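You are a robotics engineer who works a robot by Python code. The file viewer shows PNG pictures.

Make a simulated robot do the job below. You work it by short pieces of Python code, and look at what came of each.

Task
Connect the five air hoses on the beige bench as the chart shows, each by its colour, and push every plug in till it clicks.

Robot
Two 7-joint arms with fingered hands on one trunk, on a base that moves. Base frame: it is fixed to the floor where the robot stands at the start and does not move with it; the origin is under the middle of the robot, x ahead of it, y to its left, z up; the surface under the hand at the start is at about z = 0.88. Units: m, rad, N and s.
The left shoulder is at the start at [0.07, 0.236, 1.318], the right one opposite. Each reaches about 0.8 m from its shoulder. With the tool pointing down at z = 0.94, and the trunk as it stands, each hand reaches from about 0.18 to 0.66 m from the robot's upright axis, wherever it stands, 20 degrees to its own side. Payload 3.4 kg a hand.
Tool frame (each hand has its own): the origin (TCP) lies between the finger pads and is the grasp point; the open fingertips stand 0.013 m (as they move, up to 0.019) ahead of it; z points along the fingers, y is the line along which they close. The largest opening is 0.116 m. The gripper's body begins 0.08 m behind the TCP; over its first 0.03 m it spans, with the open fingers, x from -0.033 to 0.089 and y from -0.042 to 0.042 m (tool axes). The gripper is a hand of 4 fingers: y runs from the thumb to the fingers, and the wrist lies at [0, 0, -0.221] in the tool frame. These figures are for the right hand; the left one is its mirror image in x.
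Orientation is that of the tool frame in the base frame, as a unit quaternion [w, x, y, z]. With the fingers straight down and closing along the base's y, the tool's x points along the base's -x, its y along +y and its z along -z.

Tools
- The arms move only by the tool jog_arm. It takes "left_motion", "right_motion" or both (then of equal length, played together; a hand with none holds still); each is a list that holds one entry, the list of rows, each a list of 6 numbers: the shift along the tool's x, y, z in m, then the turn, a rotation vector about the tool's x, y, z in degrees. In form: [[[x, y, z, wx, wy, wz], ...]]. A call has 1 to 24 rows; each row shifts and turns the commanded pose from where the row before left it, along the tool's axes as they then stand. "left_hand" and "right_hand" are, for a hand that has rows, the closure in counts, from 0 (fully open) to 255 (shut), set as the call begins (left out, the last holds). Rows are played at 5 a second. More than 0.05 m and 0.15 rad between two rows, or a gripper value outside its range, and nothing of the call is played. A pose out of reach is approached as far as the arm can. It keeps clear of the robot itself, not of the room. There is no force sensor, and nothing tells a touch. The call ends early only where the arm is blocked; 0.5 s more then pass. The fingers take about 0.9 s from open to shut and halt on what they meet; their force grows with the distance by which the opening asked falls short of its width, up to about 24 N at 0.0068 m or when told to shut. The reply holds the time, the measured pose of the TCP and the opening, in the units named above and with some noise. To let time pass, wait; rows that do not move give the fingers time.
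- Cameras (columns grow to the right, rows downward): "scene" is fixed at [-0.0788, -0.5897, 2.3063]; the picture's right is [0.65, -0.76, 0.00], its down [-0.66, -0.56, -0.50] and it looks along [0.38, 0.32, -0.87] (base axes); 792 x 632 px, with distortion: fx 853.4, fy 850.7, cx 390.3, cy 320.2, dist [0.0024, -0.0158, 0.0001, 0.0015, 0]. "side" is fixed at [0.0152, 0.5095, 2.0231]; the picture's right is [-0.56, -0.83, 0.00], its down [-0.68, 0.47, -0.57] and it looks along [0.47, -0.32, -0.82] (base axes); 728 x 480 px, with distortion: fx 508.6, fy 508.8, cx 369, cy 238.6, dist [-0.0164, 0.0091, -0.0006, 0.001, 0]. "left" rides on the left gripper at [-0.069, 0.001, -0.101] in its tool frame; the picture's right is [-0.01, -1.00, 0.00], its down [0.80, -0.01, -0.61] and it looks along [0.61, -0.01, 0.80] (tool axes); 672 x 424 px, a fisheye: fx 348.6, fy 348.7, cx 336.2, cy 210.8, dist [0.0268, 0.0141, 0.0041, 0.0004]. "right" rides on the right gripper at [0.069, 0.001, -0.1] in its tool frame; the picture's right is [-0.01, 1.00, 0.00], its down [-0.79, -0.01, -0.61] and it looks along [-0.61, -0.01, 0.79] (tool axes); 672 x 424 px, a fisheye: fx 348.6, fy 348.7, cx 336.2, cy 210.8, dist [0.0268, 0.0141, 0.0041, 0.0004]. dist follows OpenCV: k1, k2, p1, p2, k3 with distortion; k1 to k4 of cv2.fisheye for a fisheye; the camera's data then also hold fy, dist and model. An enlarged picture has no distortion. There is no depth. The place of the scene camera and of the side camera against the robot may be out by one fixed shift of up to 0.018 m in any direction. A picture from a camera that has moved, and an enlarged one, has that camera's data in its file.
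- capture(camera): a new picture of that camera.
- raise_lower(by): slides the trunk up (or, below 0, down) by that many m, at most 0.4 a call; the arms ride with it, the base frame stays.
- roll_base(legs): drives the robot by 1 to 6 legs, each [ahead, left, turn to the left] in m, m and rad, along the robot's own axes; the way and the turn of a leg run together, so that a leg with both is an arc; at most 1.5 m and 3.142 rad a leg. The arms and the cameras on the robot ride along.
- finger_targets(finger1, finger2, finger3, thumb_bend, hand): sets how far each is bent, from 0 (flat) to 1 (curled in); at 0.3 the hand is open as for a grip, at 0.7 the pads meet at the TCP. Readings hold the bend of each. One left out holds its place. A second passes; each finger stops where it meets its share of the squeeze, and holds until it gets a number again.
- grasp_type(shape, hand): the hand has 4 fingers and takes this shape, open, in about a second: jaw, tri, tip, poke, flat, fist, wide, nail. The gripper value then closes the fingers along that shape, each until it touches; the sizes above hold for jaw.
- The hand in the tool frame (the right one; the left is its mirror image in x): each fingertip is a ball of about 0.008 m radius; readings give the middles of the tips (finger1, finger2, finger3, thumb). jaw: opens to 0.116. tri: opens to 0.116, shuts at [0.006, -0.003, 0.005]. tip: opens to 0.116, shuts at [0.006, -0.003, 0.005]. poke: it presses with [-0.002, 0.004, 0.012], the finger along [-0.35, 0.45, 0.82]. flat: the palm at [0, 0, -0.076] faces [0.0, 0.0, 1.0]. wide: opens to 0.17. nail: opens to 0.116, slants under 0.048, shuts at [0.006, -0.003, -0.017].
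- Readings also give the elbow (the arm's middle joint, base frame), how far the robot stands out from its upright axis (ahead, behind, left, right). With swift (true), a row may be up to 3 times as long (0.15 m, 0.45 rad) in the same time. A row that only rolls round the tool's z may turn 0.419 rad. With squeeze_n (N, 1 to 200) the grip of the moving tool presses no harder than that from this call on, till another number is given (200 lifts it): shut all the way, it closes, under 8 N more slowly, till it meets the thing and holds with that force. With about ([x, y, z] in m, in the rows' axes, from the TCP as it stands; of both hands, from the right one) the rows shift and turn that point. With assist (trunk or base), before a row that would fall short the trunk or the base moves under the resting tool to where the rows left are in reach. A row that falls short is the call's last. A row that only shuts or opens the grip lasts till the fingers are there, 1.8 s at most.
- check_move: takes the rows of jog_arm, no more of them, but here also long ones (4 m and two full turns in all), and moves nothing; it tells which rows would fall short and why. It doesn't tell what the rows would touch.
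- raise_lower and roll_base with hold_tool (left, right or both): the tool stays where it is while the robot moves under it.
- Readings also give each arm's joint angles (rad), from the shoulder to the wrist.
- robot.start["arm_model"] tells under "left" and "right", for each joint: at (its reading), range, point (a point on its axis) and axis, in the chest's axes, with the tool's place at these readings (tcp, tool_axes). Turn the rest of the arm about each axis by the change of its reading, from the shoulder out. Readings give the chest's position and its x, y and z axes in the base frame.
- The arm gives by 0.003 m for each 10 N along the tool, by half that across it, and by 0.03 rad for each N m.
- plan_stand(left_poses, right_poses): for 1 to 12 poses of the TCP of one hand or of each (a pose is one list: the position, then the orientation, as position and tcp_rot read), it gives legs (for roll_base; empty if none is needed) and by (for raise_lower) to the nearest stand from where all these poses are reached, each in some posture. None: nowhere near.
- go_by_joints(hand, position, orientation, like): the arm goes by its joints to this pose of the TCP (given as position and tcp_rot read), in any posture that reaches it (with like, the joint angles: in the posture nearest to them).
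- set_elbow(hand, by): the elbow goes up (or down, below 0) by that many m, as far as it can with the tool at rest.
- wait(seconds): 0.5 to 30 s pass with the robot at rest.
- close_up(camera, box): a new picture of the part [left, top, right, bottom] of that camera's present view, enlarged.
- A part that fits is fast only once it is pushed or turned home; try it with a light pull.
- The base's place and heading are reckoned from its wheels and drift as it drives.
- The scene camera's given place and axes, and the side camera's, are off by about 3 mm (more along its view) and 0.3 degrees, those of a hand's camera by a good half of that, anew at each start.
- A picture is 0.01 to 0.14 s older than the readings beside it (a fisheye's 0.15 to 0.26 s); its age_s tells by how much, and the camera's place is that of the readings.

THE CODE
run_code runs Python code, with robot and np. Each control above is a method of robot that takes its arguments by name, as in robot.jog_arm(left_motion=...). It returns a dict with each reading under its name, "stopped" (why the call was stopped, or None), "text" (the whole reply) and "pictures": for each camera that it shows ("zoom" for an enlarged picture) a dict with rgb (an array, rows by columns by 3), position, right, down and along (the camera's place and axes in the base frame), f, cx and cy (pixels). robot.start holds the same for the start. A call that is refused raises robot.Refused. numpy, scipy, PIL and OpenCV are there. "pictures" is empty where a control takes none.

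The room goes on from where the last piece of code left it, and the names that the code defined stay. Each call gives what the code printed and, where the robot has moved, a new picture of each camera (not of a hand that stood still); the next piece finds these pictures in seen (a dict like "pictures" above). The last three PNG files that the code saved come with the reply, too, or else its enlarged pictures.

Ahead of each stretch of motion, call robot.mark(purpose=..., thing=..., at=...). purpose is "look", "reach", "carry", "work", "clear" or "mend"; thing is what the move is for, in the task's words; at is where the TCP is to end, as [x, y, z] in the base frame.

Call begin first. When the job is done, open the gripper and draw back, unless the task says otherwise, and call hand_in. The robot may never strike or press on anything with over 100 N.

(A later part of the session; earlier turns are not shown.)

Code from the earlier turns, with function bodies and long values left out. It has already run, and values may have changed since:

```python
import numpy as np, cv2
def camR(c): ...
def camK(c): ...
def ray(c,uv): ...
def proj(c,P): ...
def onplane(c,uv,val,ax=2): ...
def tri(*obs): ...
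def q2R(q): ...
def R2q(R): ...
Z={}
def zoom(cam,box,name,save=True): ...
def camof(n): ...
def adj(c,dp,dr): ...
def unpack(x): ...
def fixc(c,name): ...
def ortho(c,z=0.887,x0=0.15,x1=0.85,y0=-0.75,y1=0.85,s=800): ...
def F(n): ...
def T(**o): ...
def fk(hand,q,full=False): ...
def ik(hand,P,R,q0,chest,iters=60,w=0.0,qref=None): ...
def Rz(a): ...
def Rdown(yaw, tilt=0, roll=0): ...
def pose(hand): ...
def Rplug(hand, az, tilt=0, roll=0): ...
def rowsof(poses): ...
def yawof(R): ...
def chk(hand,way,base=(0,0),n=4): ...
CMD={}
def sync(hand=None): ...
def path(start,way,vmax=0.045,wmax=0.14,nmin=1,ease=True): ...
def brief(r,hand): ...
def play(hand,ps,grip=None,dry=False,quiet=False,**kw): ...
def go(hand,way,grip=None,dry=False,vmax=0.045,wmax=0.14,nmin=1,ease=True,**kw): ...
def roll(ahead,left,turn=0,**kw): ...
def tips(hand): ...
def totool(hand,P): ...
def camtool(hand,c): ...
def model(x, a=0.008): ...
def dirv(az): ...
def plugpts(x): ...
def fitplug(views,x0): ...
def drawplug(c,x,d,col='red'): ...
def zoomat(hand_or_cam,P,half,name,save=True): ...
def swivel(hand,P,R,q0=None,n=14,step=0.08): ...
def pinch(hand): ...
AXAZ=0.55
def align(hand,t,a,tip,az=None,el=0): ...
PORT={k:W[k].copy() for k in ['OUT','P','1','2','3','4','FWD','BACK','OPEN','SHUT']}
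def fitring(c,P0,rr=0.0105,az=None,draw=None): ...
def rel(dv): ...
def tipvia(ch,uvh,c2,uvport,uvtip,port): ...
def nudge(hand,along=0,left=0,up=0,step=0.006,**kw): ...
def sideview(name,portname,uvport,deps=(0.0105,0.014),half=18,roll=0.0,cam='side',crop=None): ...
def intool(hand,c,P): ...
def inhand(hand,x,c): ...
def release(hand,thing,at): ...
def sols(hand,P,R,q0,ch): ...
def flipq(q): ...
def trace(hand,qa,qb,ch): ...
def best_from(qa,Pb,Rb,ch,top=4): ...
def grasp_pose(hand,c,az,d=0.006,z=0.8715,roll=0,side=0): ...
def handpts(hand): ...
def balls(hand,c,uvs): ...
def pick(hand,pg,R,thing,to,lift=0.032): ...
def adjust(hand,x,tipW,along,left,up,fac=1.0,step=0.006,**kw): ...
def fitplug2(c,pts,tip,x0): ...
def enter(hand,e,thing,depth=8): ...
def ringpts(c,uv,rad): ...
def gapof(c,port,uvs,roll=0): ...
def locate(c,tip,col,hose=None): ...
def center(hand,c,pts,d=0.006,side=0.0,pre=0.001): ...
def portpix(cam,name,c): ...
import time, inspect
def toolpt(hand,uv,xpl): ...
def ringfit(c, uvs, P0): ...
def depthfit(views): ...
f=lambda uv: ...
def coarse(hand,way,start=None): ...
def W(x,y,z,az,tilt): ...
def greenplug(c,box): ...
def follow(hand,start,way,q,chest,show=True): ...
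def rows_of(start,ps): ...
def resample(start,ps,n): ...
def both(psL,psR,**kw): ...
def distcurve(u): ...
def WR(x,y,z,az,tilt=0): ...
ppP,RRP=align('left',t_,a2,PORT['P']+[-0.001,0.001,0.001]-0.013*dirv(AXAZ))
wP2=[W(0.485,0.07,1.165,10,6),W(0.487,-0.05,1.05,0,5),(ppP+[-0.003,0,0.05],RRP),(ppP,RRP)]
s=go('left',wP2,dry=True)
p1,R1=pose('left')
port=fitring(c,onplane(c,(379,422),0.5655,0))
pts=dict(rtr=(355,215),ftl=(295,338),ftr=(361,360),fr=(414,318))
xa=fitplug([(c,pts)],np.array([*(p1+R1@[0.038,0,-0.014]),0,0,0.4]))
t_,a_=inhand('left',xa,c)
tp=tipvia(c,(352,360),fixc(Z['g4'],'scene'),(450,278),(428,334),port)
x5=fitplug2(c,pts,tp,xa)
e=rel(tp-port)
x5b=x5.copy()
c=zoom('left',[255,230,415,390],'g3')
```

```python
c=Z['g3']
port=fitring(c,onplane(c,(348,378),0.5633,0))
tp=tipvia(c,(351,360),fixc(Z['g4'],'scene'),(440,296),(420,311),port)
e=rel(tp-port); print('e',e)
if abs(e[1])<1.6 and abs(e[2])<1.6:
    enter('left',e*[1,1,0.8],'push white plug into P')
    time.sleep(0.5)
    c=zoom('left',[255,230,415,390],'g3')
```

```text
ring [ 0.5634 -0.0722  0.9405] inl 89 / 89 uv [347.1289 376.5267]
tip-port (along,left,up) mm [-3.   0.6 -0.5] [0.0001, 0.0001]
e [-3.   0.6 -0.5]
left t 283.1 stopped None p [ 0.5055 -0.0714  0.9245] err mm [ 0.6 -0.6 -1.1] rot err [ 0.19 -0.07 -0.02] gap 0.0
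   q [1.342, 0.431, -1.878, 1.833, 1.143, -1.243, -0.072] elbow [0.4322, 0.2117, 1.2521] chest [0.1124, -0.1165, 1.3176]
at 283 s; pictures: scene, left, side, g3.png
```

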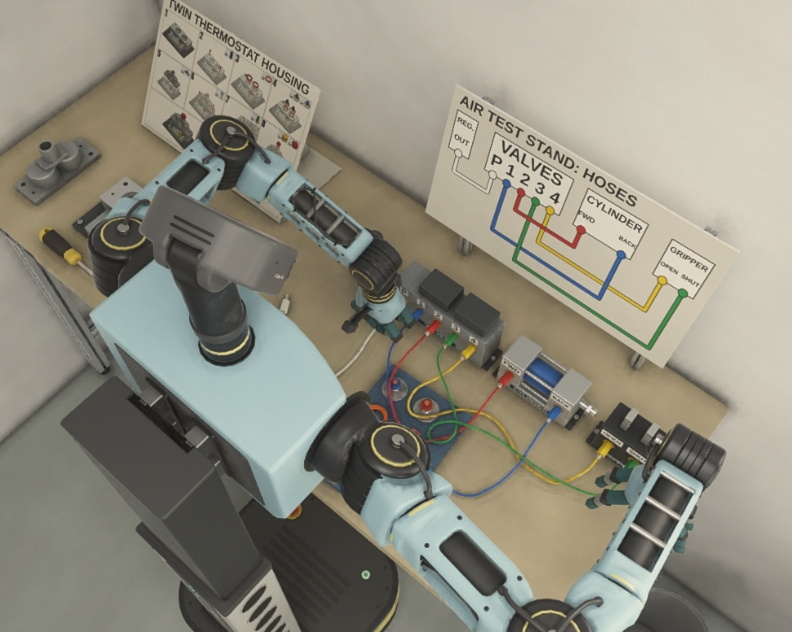

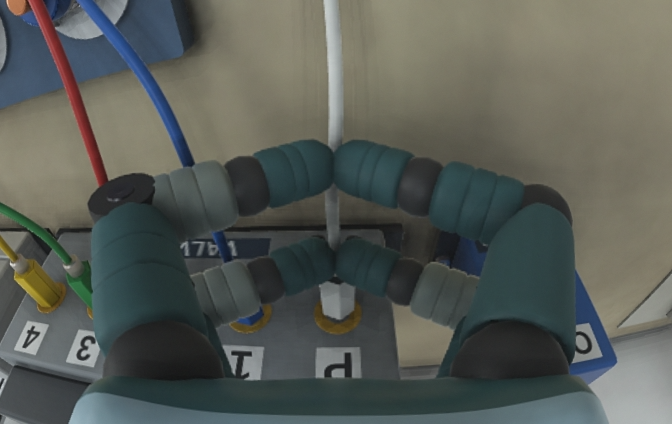

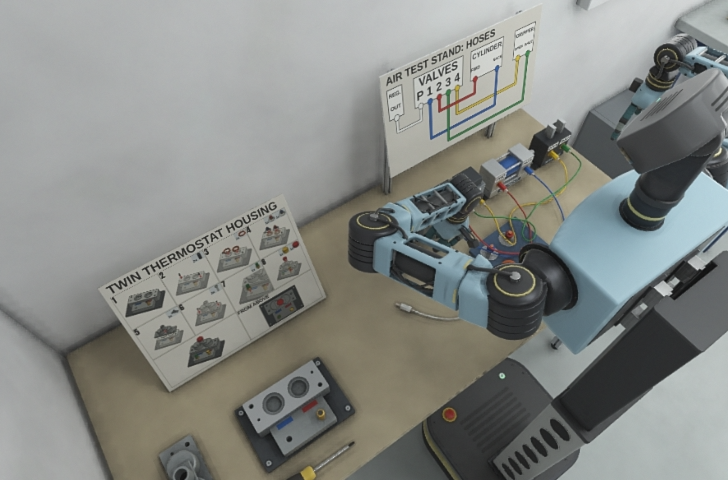

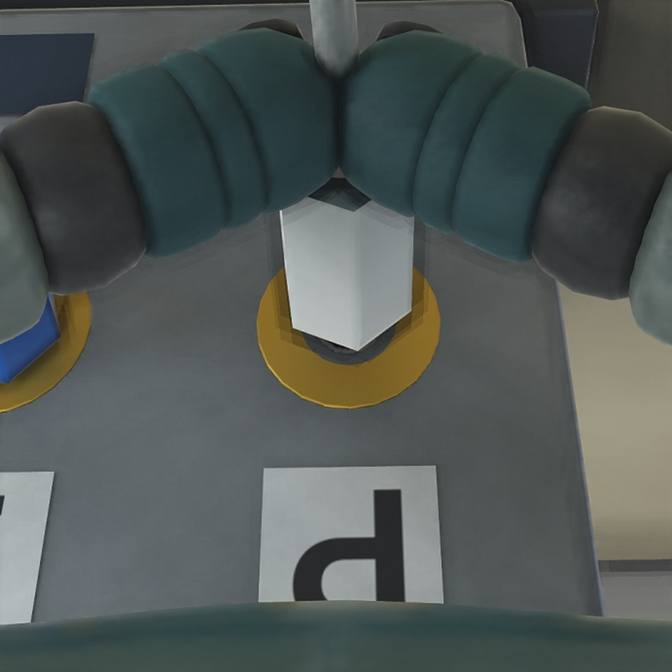

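```python
nudge('left',14.5,0,-1.2,step=0.0023,grip=255,squeeze_n=10)
time.sleep(0.5)
c=zoom('left',[255,230,415,390],'g3')
```

```text
left t 285.0 stopped None p [ 0.5158 -0.0719  0.9243] err mm [-3.6 -1.2 -0.1] rot err [ 0.2  -0.18 -0.25] gap 0.0
   q [1.339, 0.422, -1.871, 1.787, 1.155, -1.234, -0.11] elbow [0.4303, 0.207, 1.2496] chest [0.109, -0.1167, 1.3185]
   tips [[-0.019, 0.0069, -0.0151], [0.0193, 0.0066, -0.0167], [0.019, -0.0064, -0.0167], [-0.0195, -0.0049, -0.016]]
at 285 s; pictures: scene, left, side, g3.png
```

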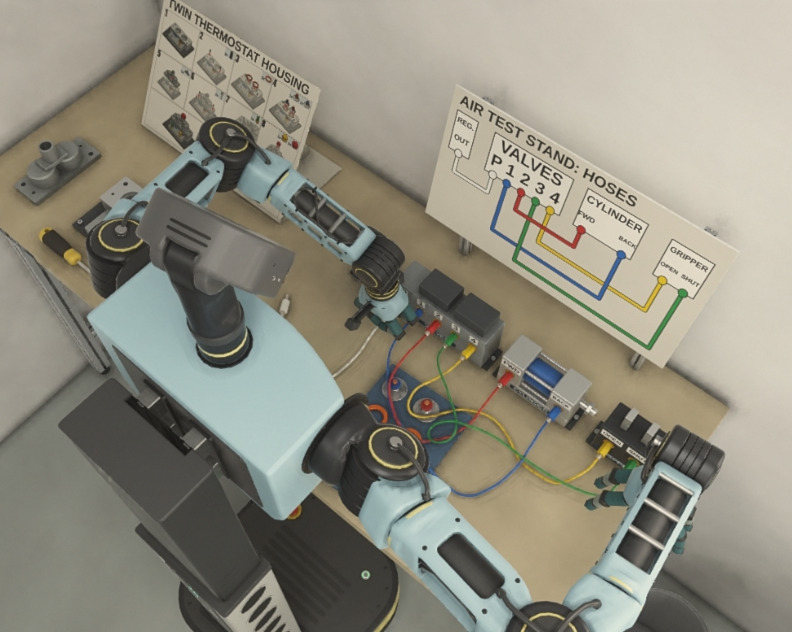

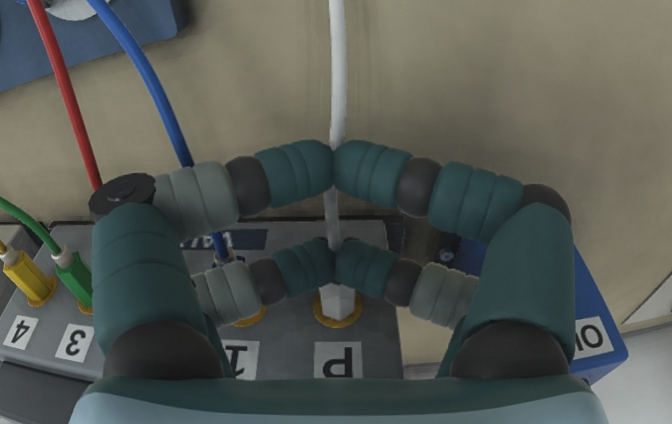

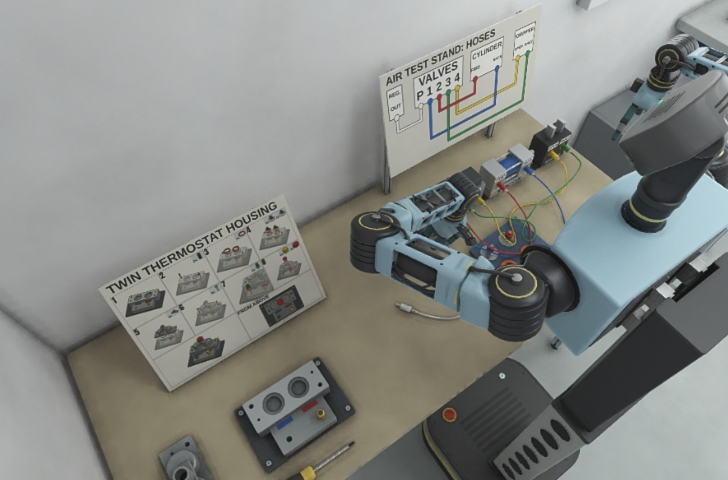

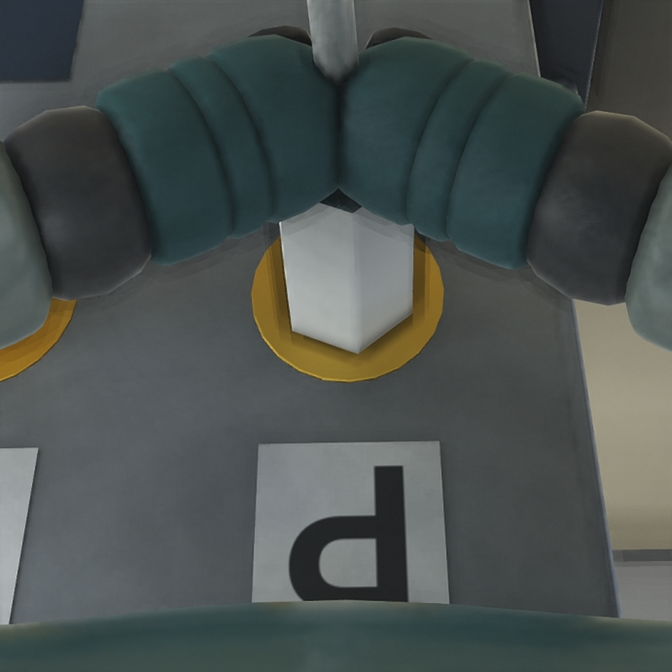

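```python
c=Z['g3']
port=fitring(c,onplane(c,(347,297),0.5634,0))
g=gapof(c,port,dict(tl=(292,331),tr=(358,353),r=(412,312)),roll=np.radians(21)); print(g)
if np.mean(g)<0.6:
    robot.mark(purpose="work", thing="white plug in P: light pull test", at=[0.512,-0.072,0.924])
    nudge('left',-11,0,0.5,step=0.004)
    time.sleep(0.6)
    c=zoom('left',[255,230,415,390],'g3')
    zoomat('side',np.array([0.40,0.07,0.886]),40,'g5')
```

```text
ring [ 0.5635 -0.0731  0.9408] inl 83 / 83 uv [346.899  291.3859]
[0.2, 0.1, 0.0]
left t 286.3 stopped None p [ 0.5125 -0.0716  0.9239] err mm [ 4.1 -0.8 -1. ] rot err [ 0.2   0.05 -0.13] gap 0.0
   q [1.368, 0.426, -1.894, 1.82, 1.166, -1.227, -0.079] elbow [0.4333, 0.2103, 1.2536] chest [0.1132, -0.1181, 1.3155]
   tips [[-0.019, 0.0069, -0.0151], [0.0193, 0.0066, -0.0167], [0.019, -0.0064, -0.0167], [-0.0195, -0.0059, -0.0159]]
at 286 s; pictures: scene, right, side, g3.png, g5.png
```

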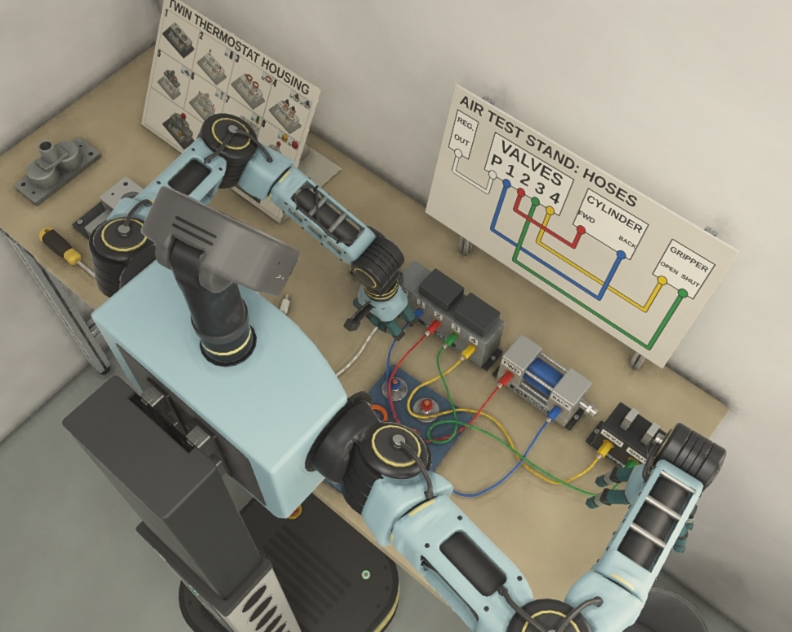

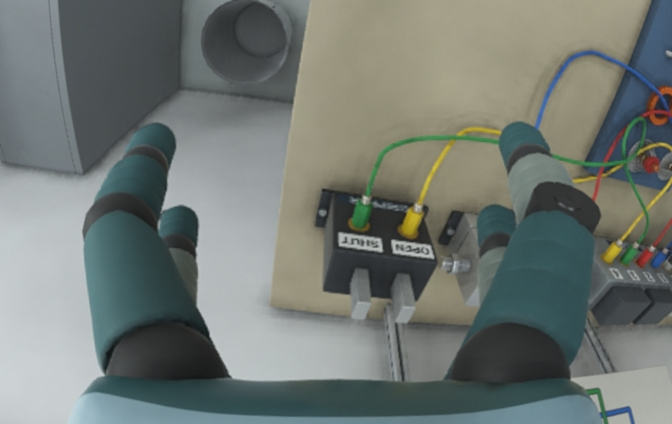

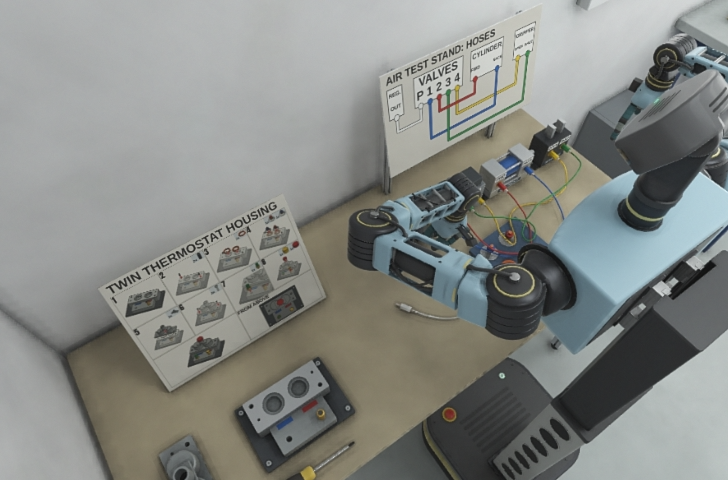

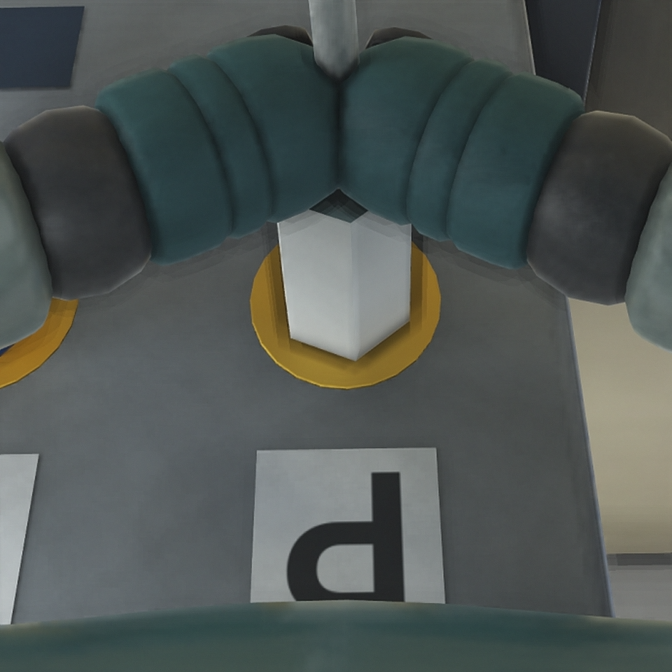

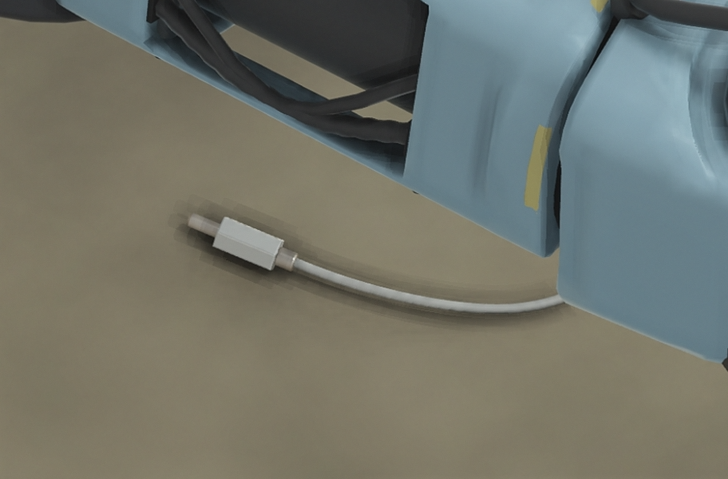

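```python
cs=fixc(Z['g5'],'side')
cenW,azW=locate(cs,(191,220),(296,262))
hs=[onplane(cs,u,0.883) for u in [(330,276),(370,290),(420,301)]]; print([h.round(4) for h in hs])
azC=azW+1.5
pbW,RbW=grasp_pose('left',cenW,azC,d=0.006); print(pbW,azC)
p0,R0=CMD['left']
way=[(p0+[0,0,0.03],R0),(np.array([0.49,-0.03,0.985]),Rplug('left',10)),(pbW+[0.02,-0.012,0.075],Rplug('left',azC-4)),(pbW+[-0.002,0.001,0.035],RbW)]
s=go('left',way+[(pbW,RbW)],dry=True)
if 'every' in s:
    release('left','white hose at P',[0.512,-0.072,0.955])
    robot.mark(purpose="reach", thing="second white plug", at=list(map(float,pbW)))
    go('left',way)
    time.sleep(0.7)
    c=zoom('left',[255,150,415,310],'g2'); zoomat('scene',PORT['P']-[0.012,0,0],28,'g4')
```

```text
centre [0.4259 0.1102 0.886 ] az 31.1 len 0.0471
[array([0.3965, 0.0909, 0.883 ]), array([0.3821, 0.0812, 0.883 ]), array([0.3665, 0.0674, 0.883 ])]
[0.3939 0.0897 0.8715] 32.61900720718984
9 rows: every row is in reach
gap 0.0214
left t 289.5 stopped None p [0.3945 0.0895 0.9054] err mm [ 2.6 -1.2 -1.1] rot err [ 0.08  0.14 -0.21] gap 0.0215
   q [1.267, 1.103, -2.014, 2.313, 0.948, -1.173, 0.367] elbow [0.3171, 0.352, 1.2612] chest [0.1111, -0.1156, 1.3165]
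at 289 s; pictures: scene, left, side, g2.png, g4.png
```

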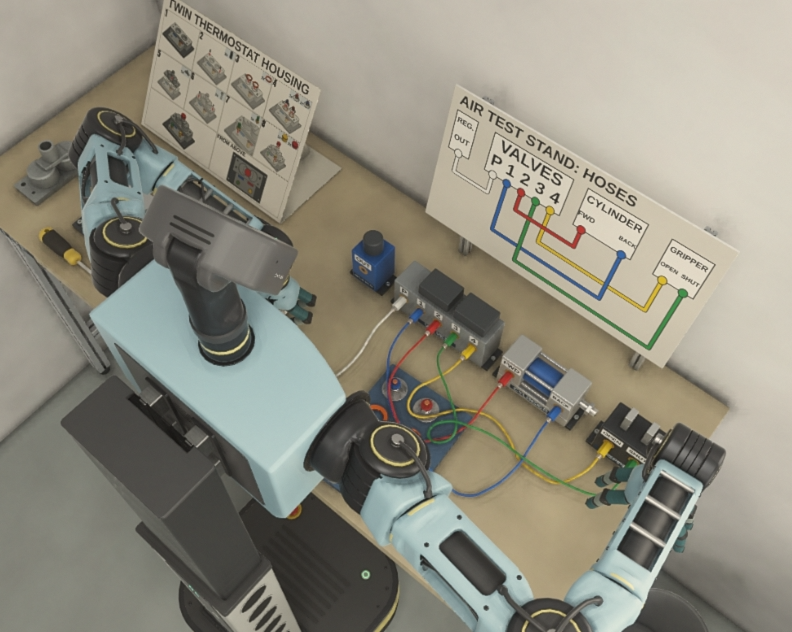

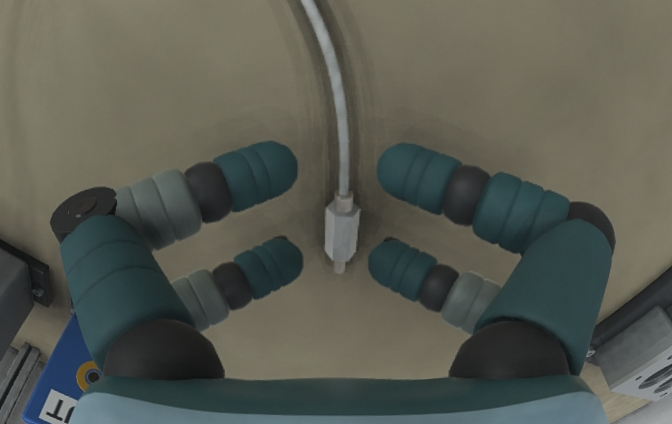

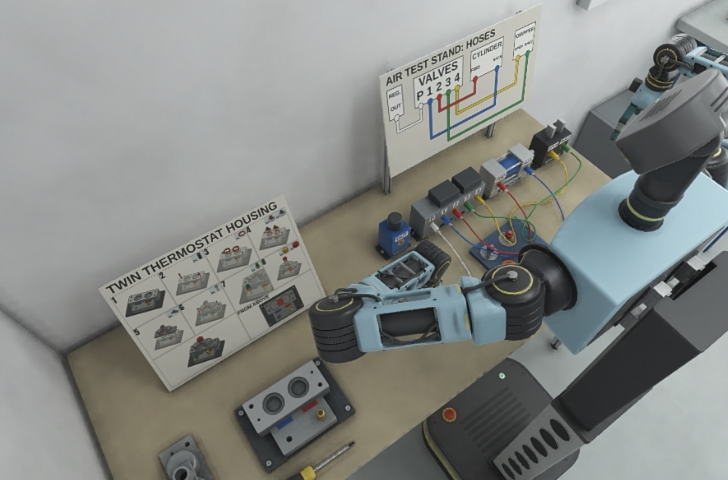

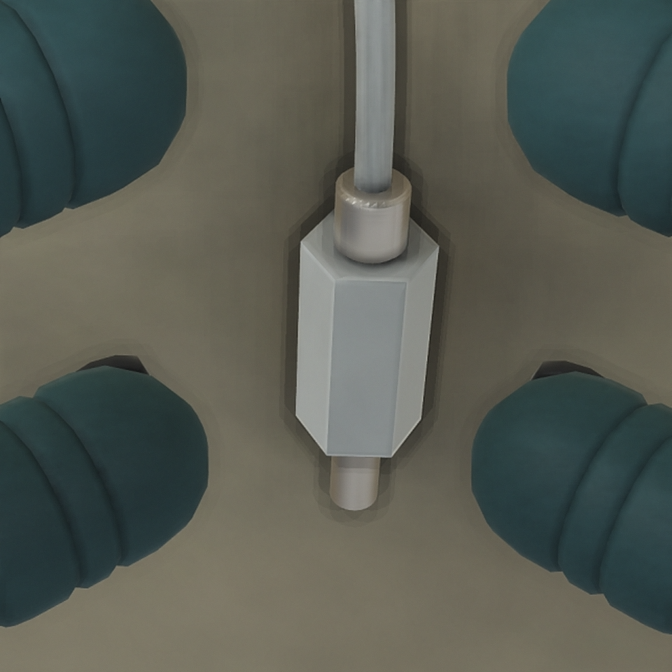

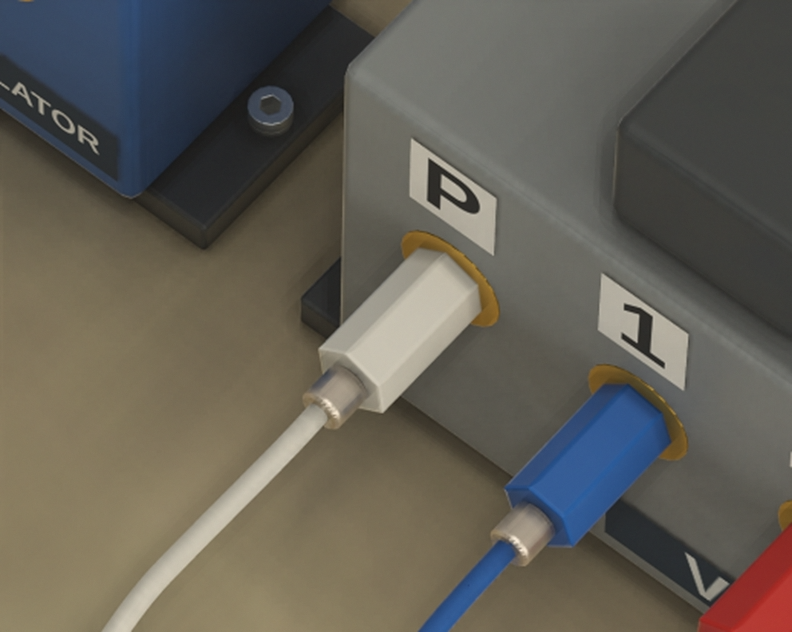

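```python
pts=dict(rl=(301,243),rr=(439,248),rtl=(334,279),rtr=(406,281),fl=(296,416),ftl=(328,455),ftr=(391,456),fr=(421,418))
pg,R=center('left',Z['g2'],pts,d=0.006,side=0); print(pg, CMD['left'][0], pose('left')[0])
assert 0.868<pg[2]<0.877
c=pick('left',pg+[0,0,-0.0006],R,'white plug to OUT',[0.503,0.027,0.925])
```

```text
plug [0.4242 0.1106 0.8845] ypr [30.7151 -0.434   0.0799] res 1.6
size [ 0.0368 -0.0023  0.0218] plane [ 0.0355 -0.0022  0.0204]
shift [-0.0018 -0.0032  0.0356]
[0.3886 0.0924 0.8709] [0.3919 0.0907 0.9065] [0.3945 0.0895 0.9054]
left t 290.9 stopped None p [0.3906 0.0891 0.8712] err mm [ 2.  -3.3  0.9] rot err [ 0.08  0.14 -0.21] gap 0.0219
   q [1.187, 1.056, -2.037, 2.224, 0.869, -1.103, 0.384] elbow [0.3234, 0.3439, 1.245] chest [0.1109, -0.1157, 1.3166]
shut [[-0.019, 0.0092, -0.0166], [0.0192, 0.0093, -0.0174], [0.0192, -0.0096, -0.0179], [-0.0183, -0.0083, -0.017]]
left t 293.2 stopped None p [0.3908 0.0923 0.9006] err mm [ 2.2 -0.1 -1.7] rot err [ 0.08  0.14 -0.21] gap 0.0001
   q [1.237, 1.112, -2.005, 2.307, 0.925, -1.166, 0.363] elbow [0.3136, 0.3538, 1.26] chest [0.111, -0.1155, 1.3165]
[[-0.019, 0.0092, -0.0166], [0.019, 0.0081, -0.0173], [0.0188, -0.0081, -0.0168], [-0.0185, -0.0062, -0.0167]]
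at 294 s; pictures: scene, left, side, g3.png
```

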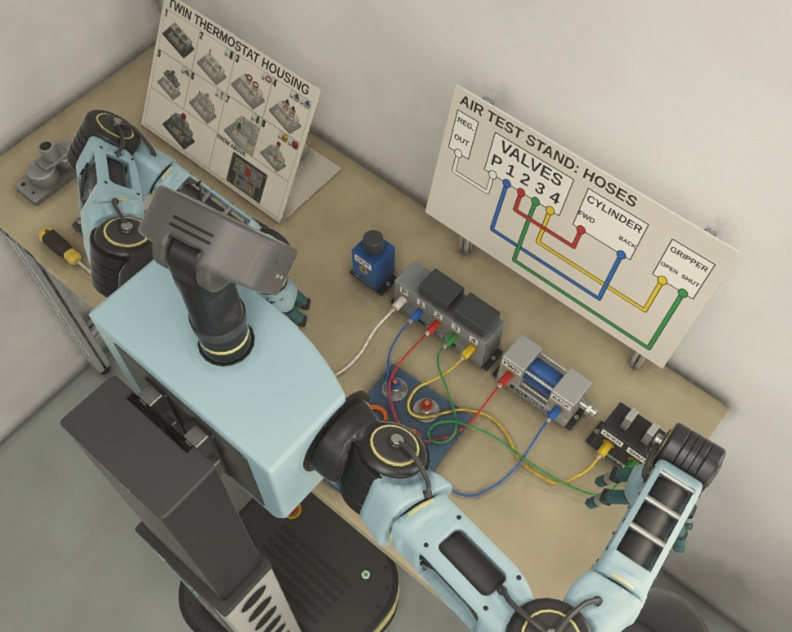

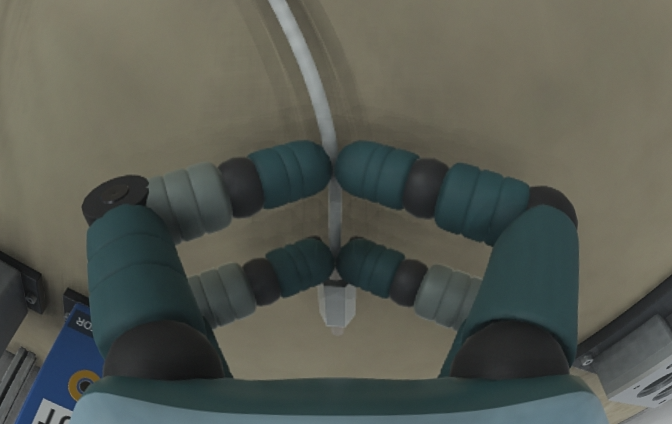

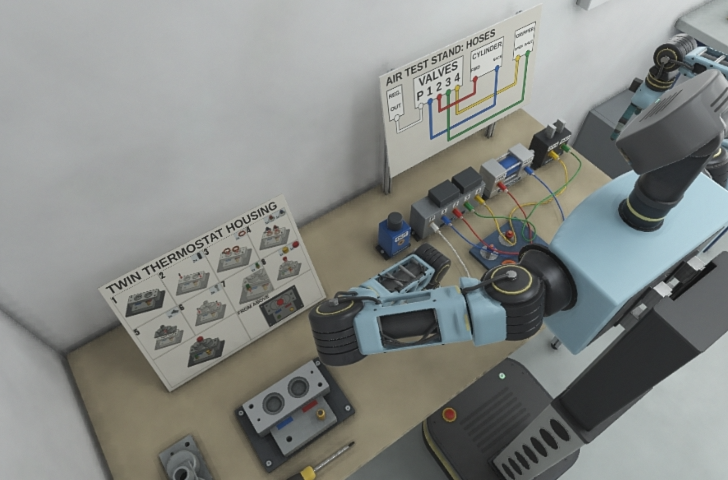

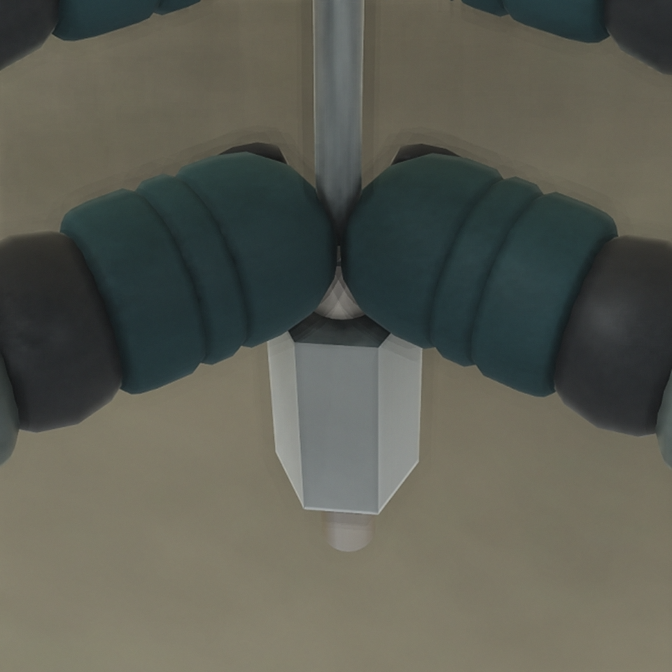

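```python
c=Z['g3']; p1,R1=pose('left')
pts=dict(rtl=(295,343),rtr=(379,347),fl=(275,452),ftl=(304,508),ftr=(378,513),fr=(419,461))
x4=fitplug([(c,pts)],np.array([*(p1+R1@[0.038,0,-0.014]),np.radians(32),0,0.]))
t_,a_=inhand('left',x4,c); print(t_,a_,proj(c,p1+R1@t_))
ppO,RRO=align('left',t_,a_,PORT['OUT']+[-0.004,0.001,0.003]-0.012*dirv(AXAZ)); print(ppO)
way=[(np.array([0.425,0.065,0.935]),Rplug('left',18,1)),(ppO+[-0.018,0.003,0.006],RRO),(ppO,RRO)]
s=go('left',way,dry=True,vmax=0.03)
if 'every' in s:
    go('left',way,vmax=0.03)
    time.sleep(0.8)
    c=zoom('left',[255,230,415,390],'g3'); zoomat('scene',PORT['OUT']-[0.012,0,0],28,'g4'); zoomat('side',PORT['OUT']-[0.012,0,0],18,'g5')
```

```text
plug [0.4237 0.1133 0.9153] ypr [33.6701  1.1988  5.0104] res 0.9
[ 0.0655 -0.0007 -0.0138] [ 0.9996 -0.0219  0.0196] [347.8001 525.2513]
[0.4829 0.0282 0.9264]
6 rows: every row is in reach
left t 297.7 stopped None p [0.4855 0.0277 0.9262] err mm [ 2.6 -0.5 -0.2] rot err [-0.01  0.09  0.02] gap 0.0001
   q [1.395, 0.782, -1.932, 2.028, 1.204, -1.197, -0.241] elbow [0.3896, 0.2952, 1.2689] chest [0.113, -0.1162, 1.3142]
at 298 s; pictures: scene, left, side, g3.png, g4.png, g5.png
```

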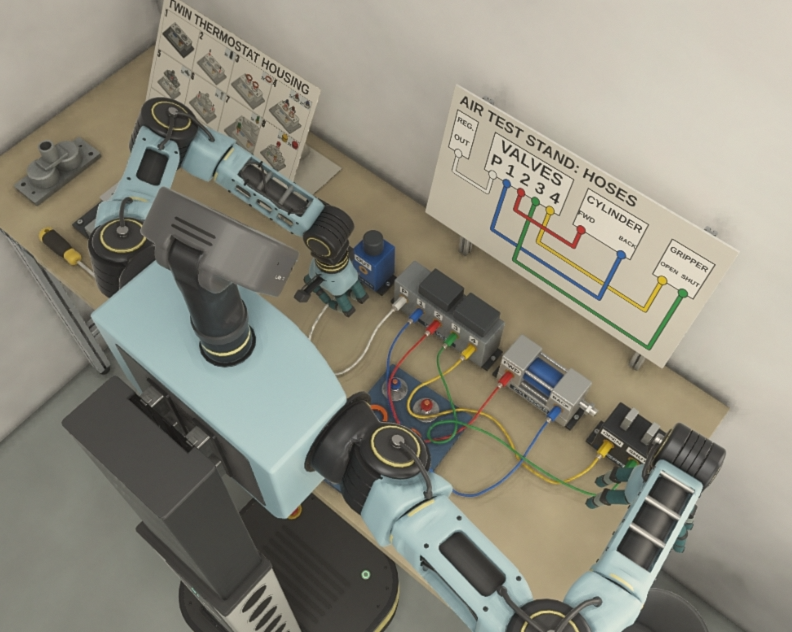

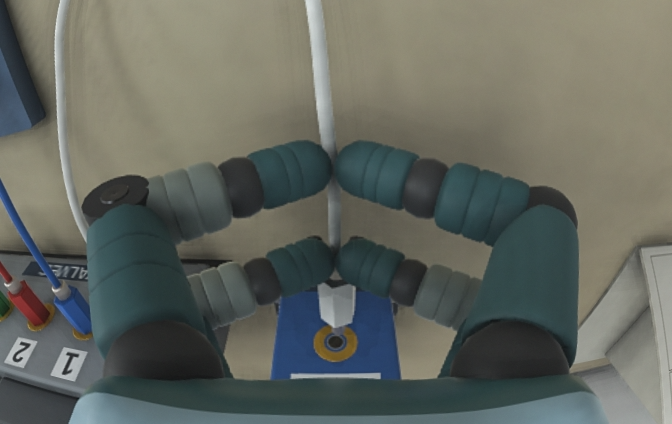

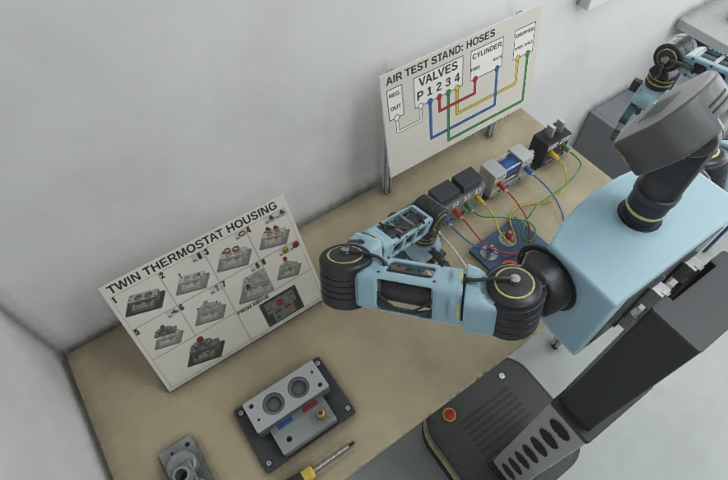

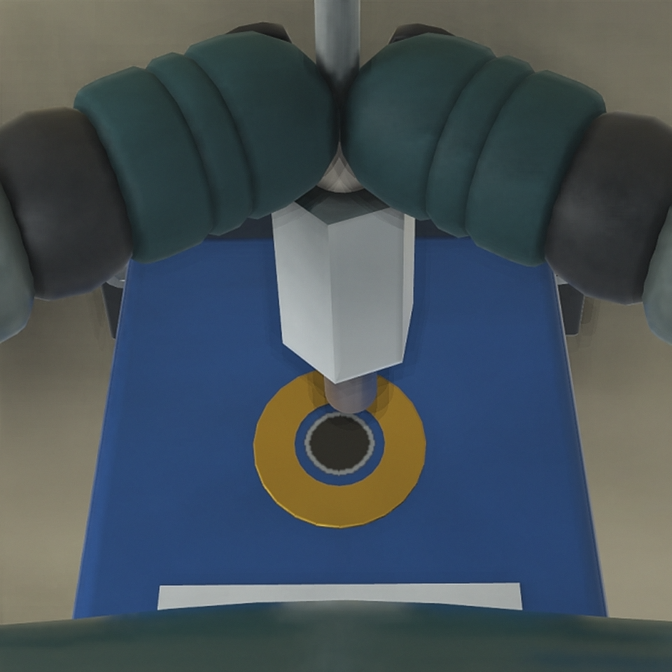

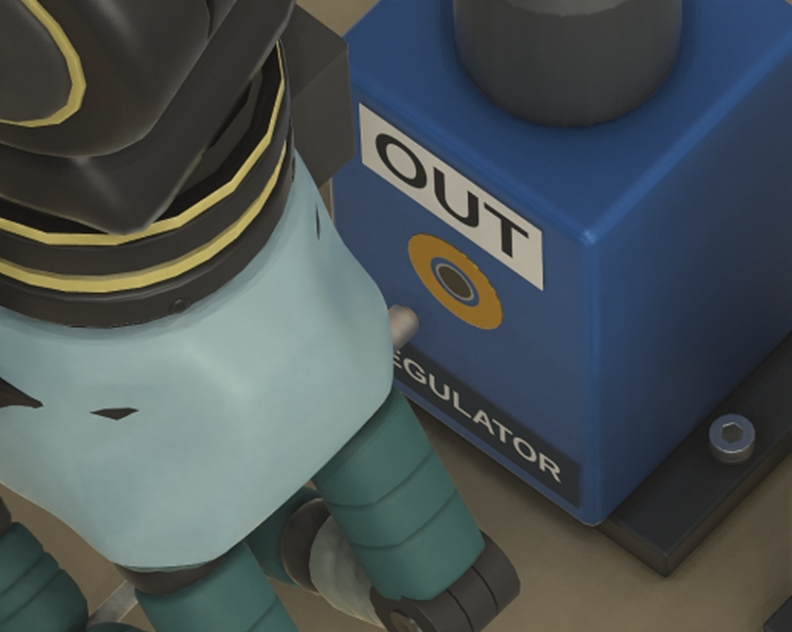

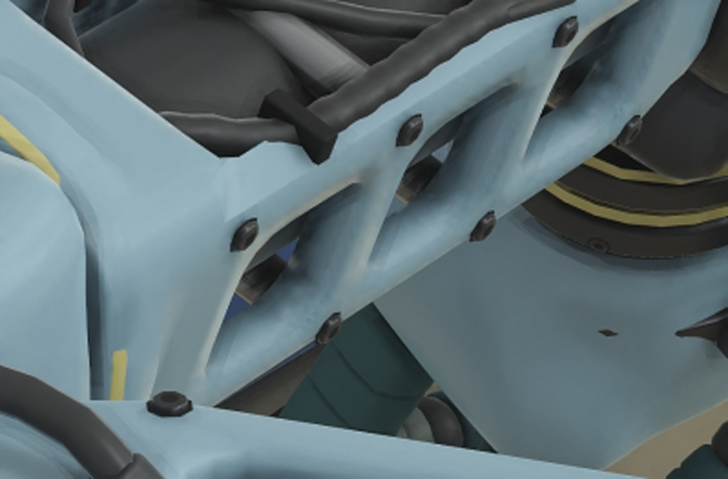

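```python
c=Z['g3']; p1,R1=pose('left')
port=fitring(c,onplane(c,(340,445),0.562,0)); print('port',port)
pts=dict(rtl=(329,225),rtr=(405,209),fl=(283,342),ftl=(336,383),ftr=(402,362))
xa=fitplug([(c,pts)],np.array([*(p1+R1@[0.038,0,-0.014]),0,0,-0.3])); t_,a_=inhand('left',xa,c); print(t_,a_, 'tip px',proj(c,p1+R1@t_), 'e',rel(p1+R1@t_-port))
tp=tipvia(c,(350,390),fixc(Z['g4'],'scene'),(455,281),(406,318),port)
x5=fitplug2(c,pts,tp,xa); print(inhand('left',x5,c))
e=rel(tp-port)
if abs(e[1])<5 and abs(e[2])<5:
    adjust('left',x5,tp,-e[0]-3.0,-e[1],-e[2],fac=0.8)
    time.sleep(0.7)
    c=zoom('left',[255,230,415,390],'g3'); zoomat('scene',PORT['OUT']-[0.006,0,0],18,'g4')
```

```text
ring [0.5639 0.0278 0.9396] inl 104 / 105 uv [339.0362 443.0021]
port [0.5639 0.0278 0.9396]
plug [0.5262 0.029  0.9398] ypr [  0.7422   0.5496 -17.6855] res 2.2
[ 0.0669 -0.0011 -0.0126] [ 0.9993 -0.0249  0.0276] tip px [340.476  391.6952] e [-11.7   0.3   0.4]
tip-port (along,left,up) mm [-10.9   1.5  -0.3] [0.0001, 0.0001]
plug [0.5261 0.0289 0.9399] ypr [  0.7388   0.6366 -17.7401] res 2.2
(array([ 0.0668, -0.0011, -0.0126]), array([ 0.9993, -0.0249,  0.0291]))
left t 298.6 stopped None p [0.4943 0.0268 0.9251] err mm [ 3.4 -0.2 -1. ] rot err [-0.01  0.03  0.06] gap 0.0001
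   q [1.393, 0.771, -1.927, 2.005, 1.201, -1.192, -0.248] elbow [0.3889, 0.2912, 1.2655] chest [0.1129, -0.1162, 1.3142]
at 299 s; pictures: scene, left, side, g3.png, g4.png
```

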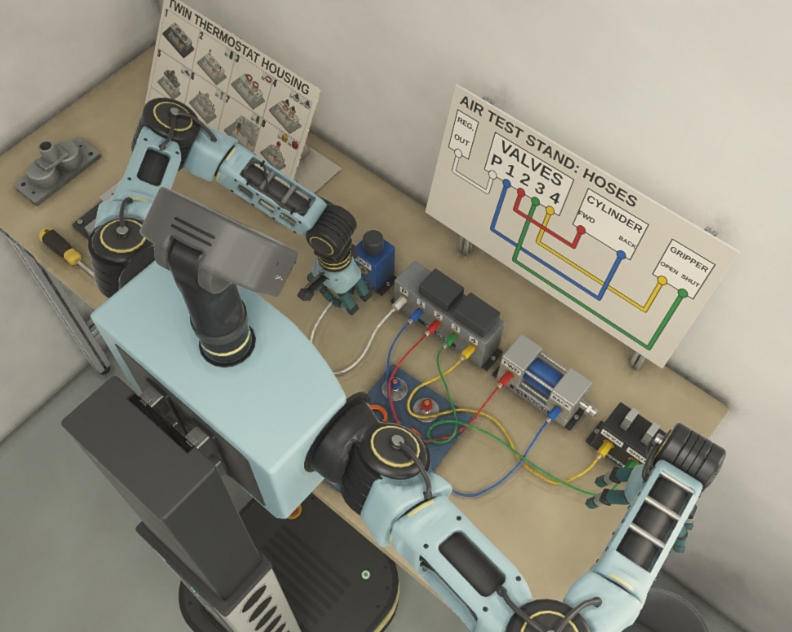

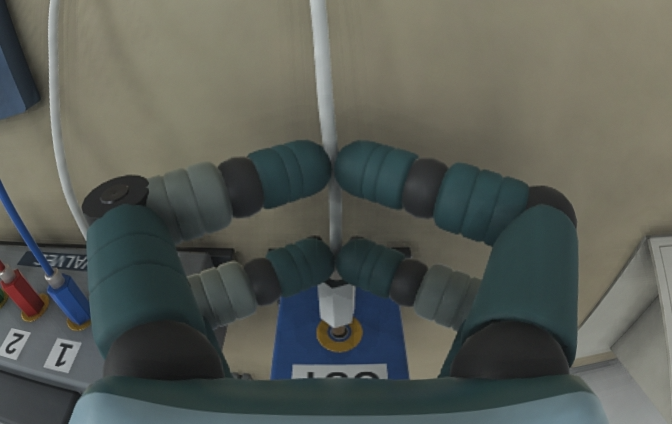

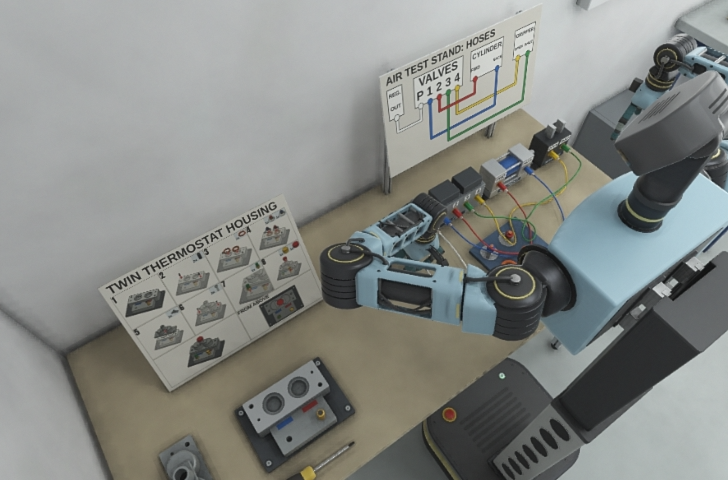

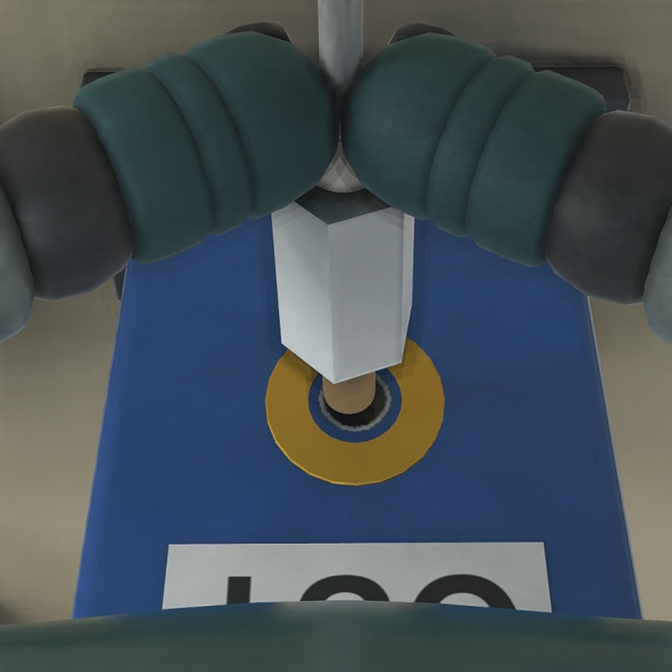

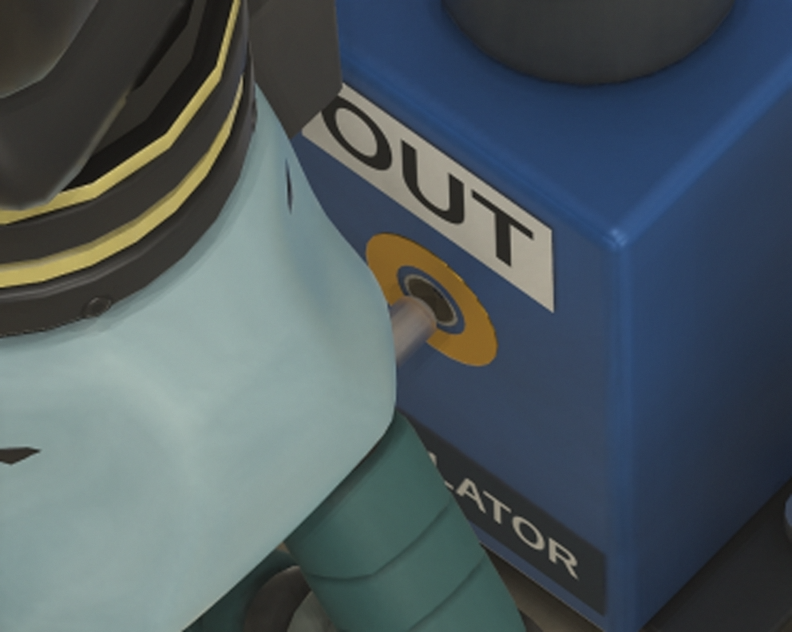

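```python
c=Z['g3']
port=fitring(c,onplane(c,(355,401),0.5639,0))
tp=tipvia(c,(349,391),fixc(Z['g4'],'scene'),(431,299),(421,312),port)
e=rel(tp-port); print('e',e)
if abs(e[1])<1.6 and abs(e[2])<1.6:
    enter('left',e*[1,1,0.8],'push white plug into OUT')
    time.sleep(0.5)
    c=zoom('left',[255,230,415,390],'g3')
```

```text
ring [0.5627 0.0281 0.9406] inl 89 / 89 uv [354.2668 398.9747]
tip-port (along,left,up) mm [-2.5 -0.6  0.5] [0.0, 0.0]
e [-2.5 -0.6  0.5]
left t 300.3 stopped None p [0.5033 0.0263 0.925 ] err mm [ 1.9 -1.4 -0.7] rot err [-0.02 -0.09  0.17] gap 0.0001
   q [1.391, 0.757, -1.916, 1.967, 1.218, -1.189, -0.278] elbow [0.3942, 0.2878, 1.2665] chest [0.1109, -0.1159, 1.3157]
at 300 s; pictures: scene, left, side, g3.png
```

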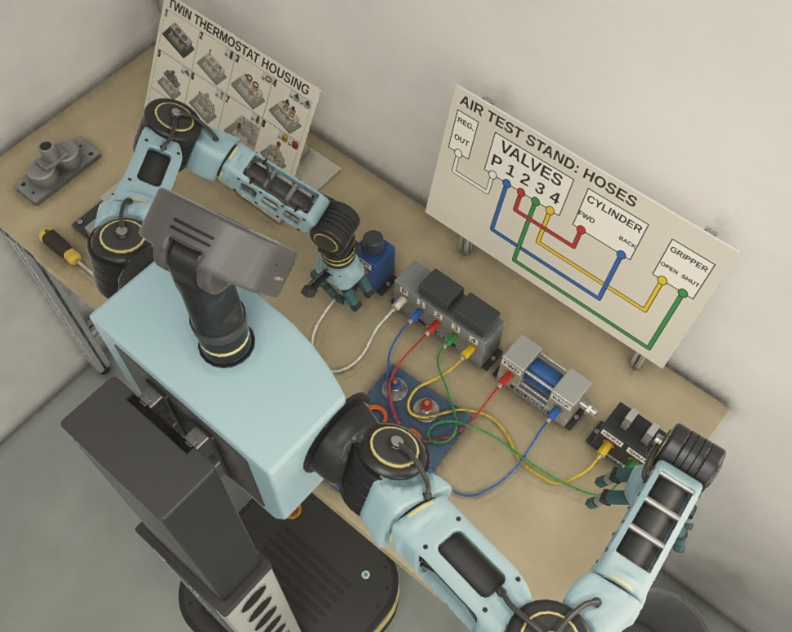

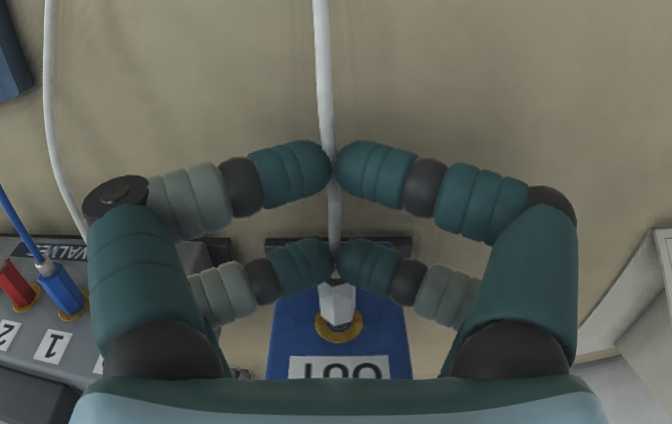

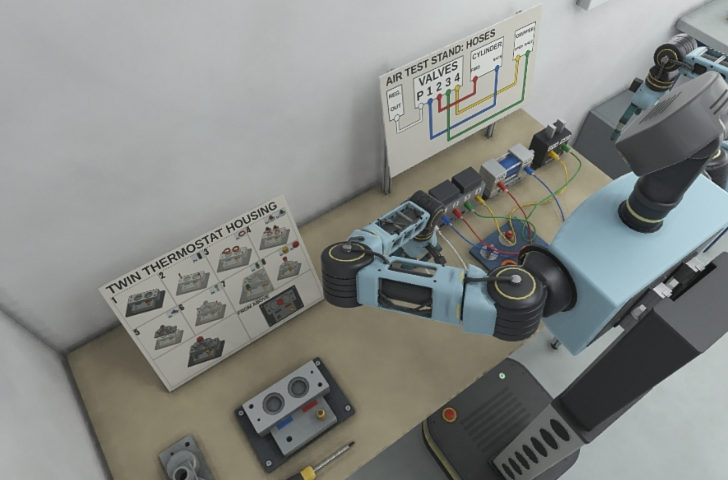

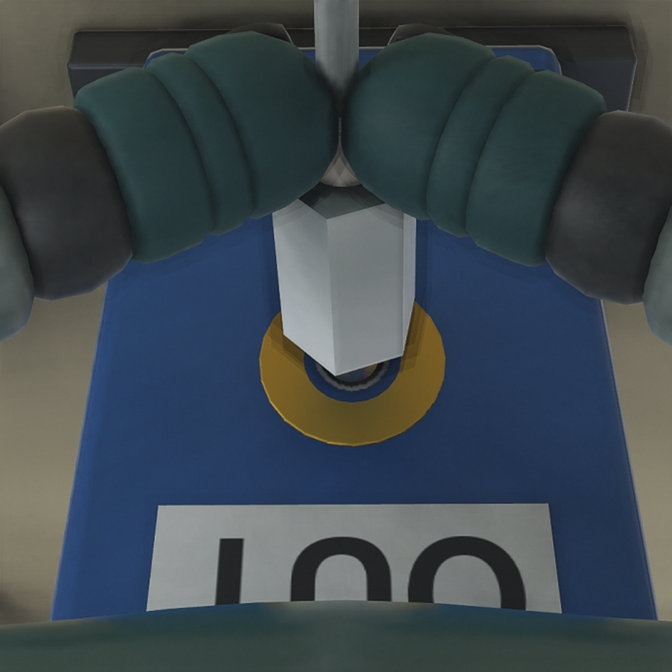

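```python
nudge('left',16.5,0.3,-1.0,step=0.0023,grip=255,squeeze_n=10)
time.sleep(0.5)
c=zoom('left',[255,230,415,390],'g3')
```

```text
left t 302.3 stopped None p [0.5124 0.0274 0.9248] err mm [-5.5 -0.7  0.1] rot err [ 0.1  -0.32  0.06] gap 0.0001
   q [1.386, 0.742, -1.908, 1.915, 1.236, -1.182, -0.316] elbow [0.3956, 0.2865, 1.2645] chest [0.1068, -0.1173, 1.3147]
   tips [[-0.019, 0.0092, -0.0166], [0.0183, 0.0057, -0.0183], [0.0193, -0.0058, -0.0175], [-0.0187, -0.0068, -0.0172]]
at 302 s; pictures: scene, right, left, side, g3.png
```

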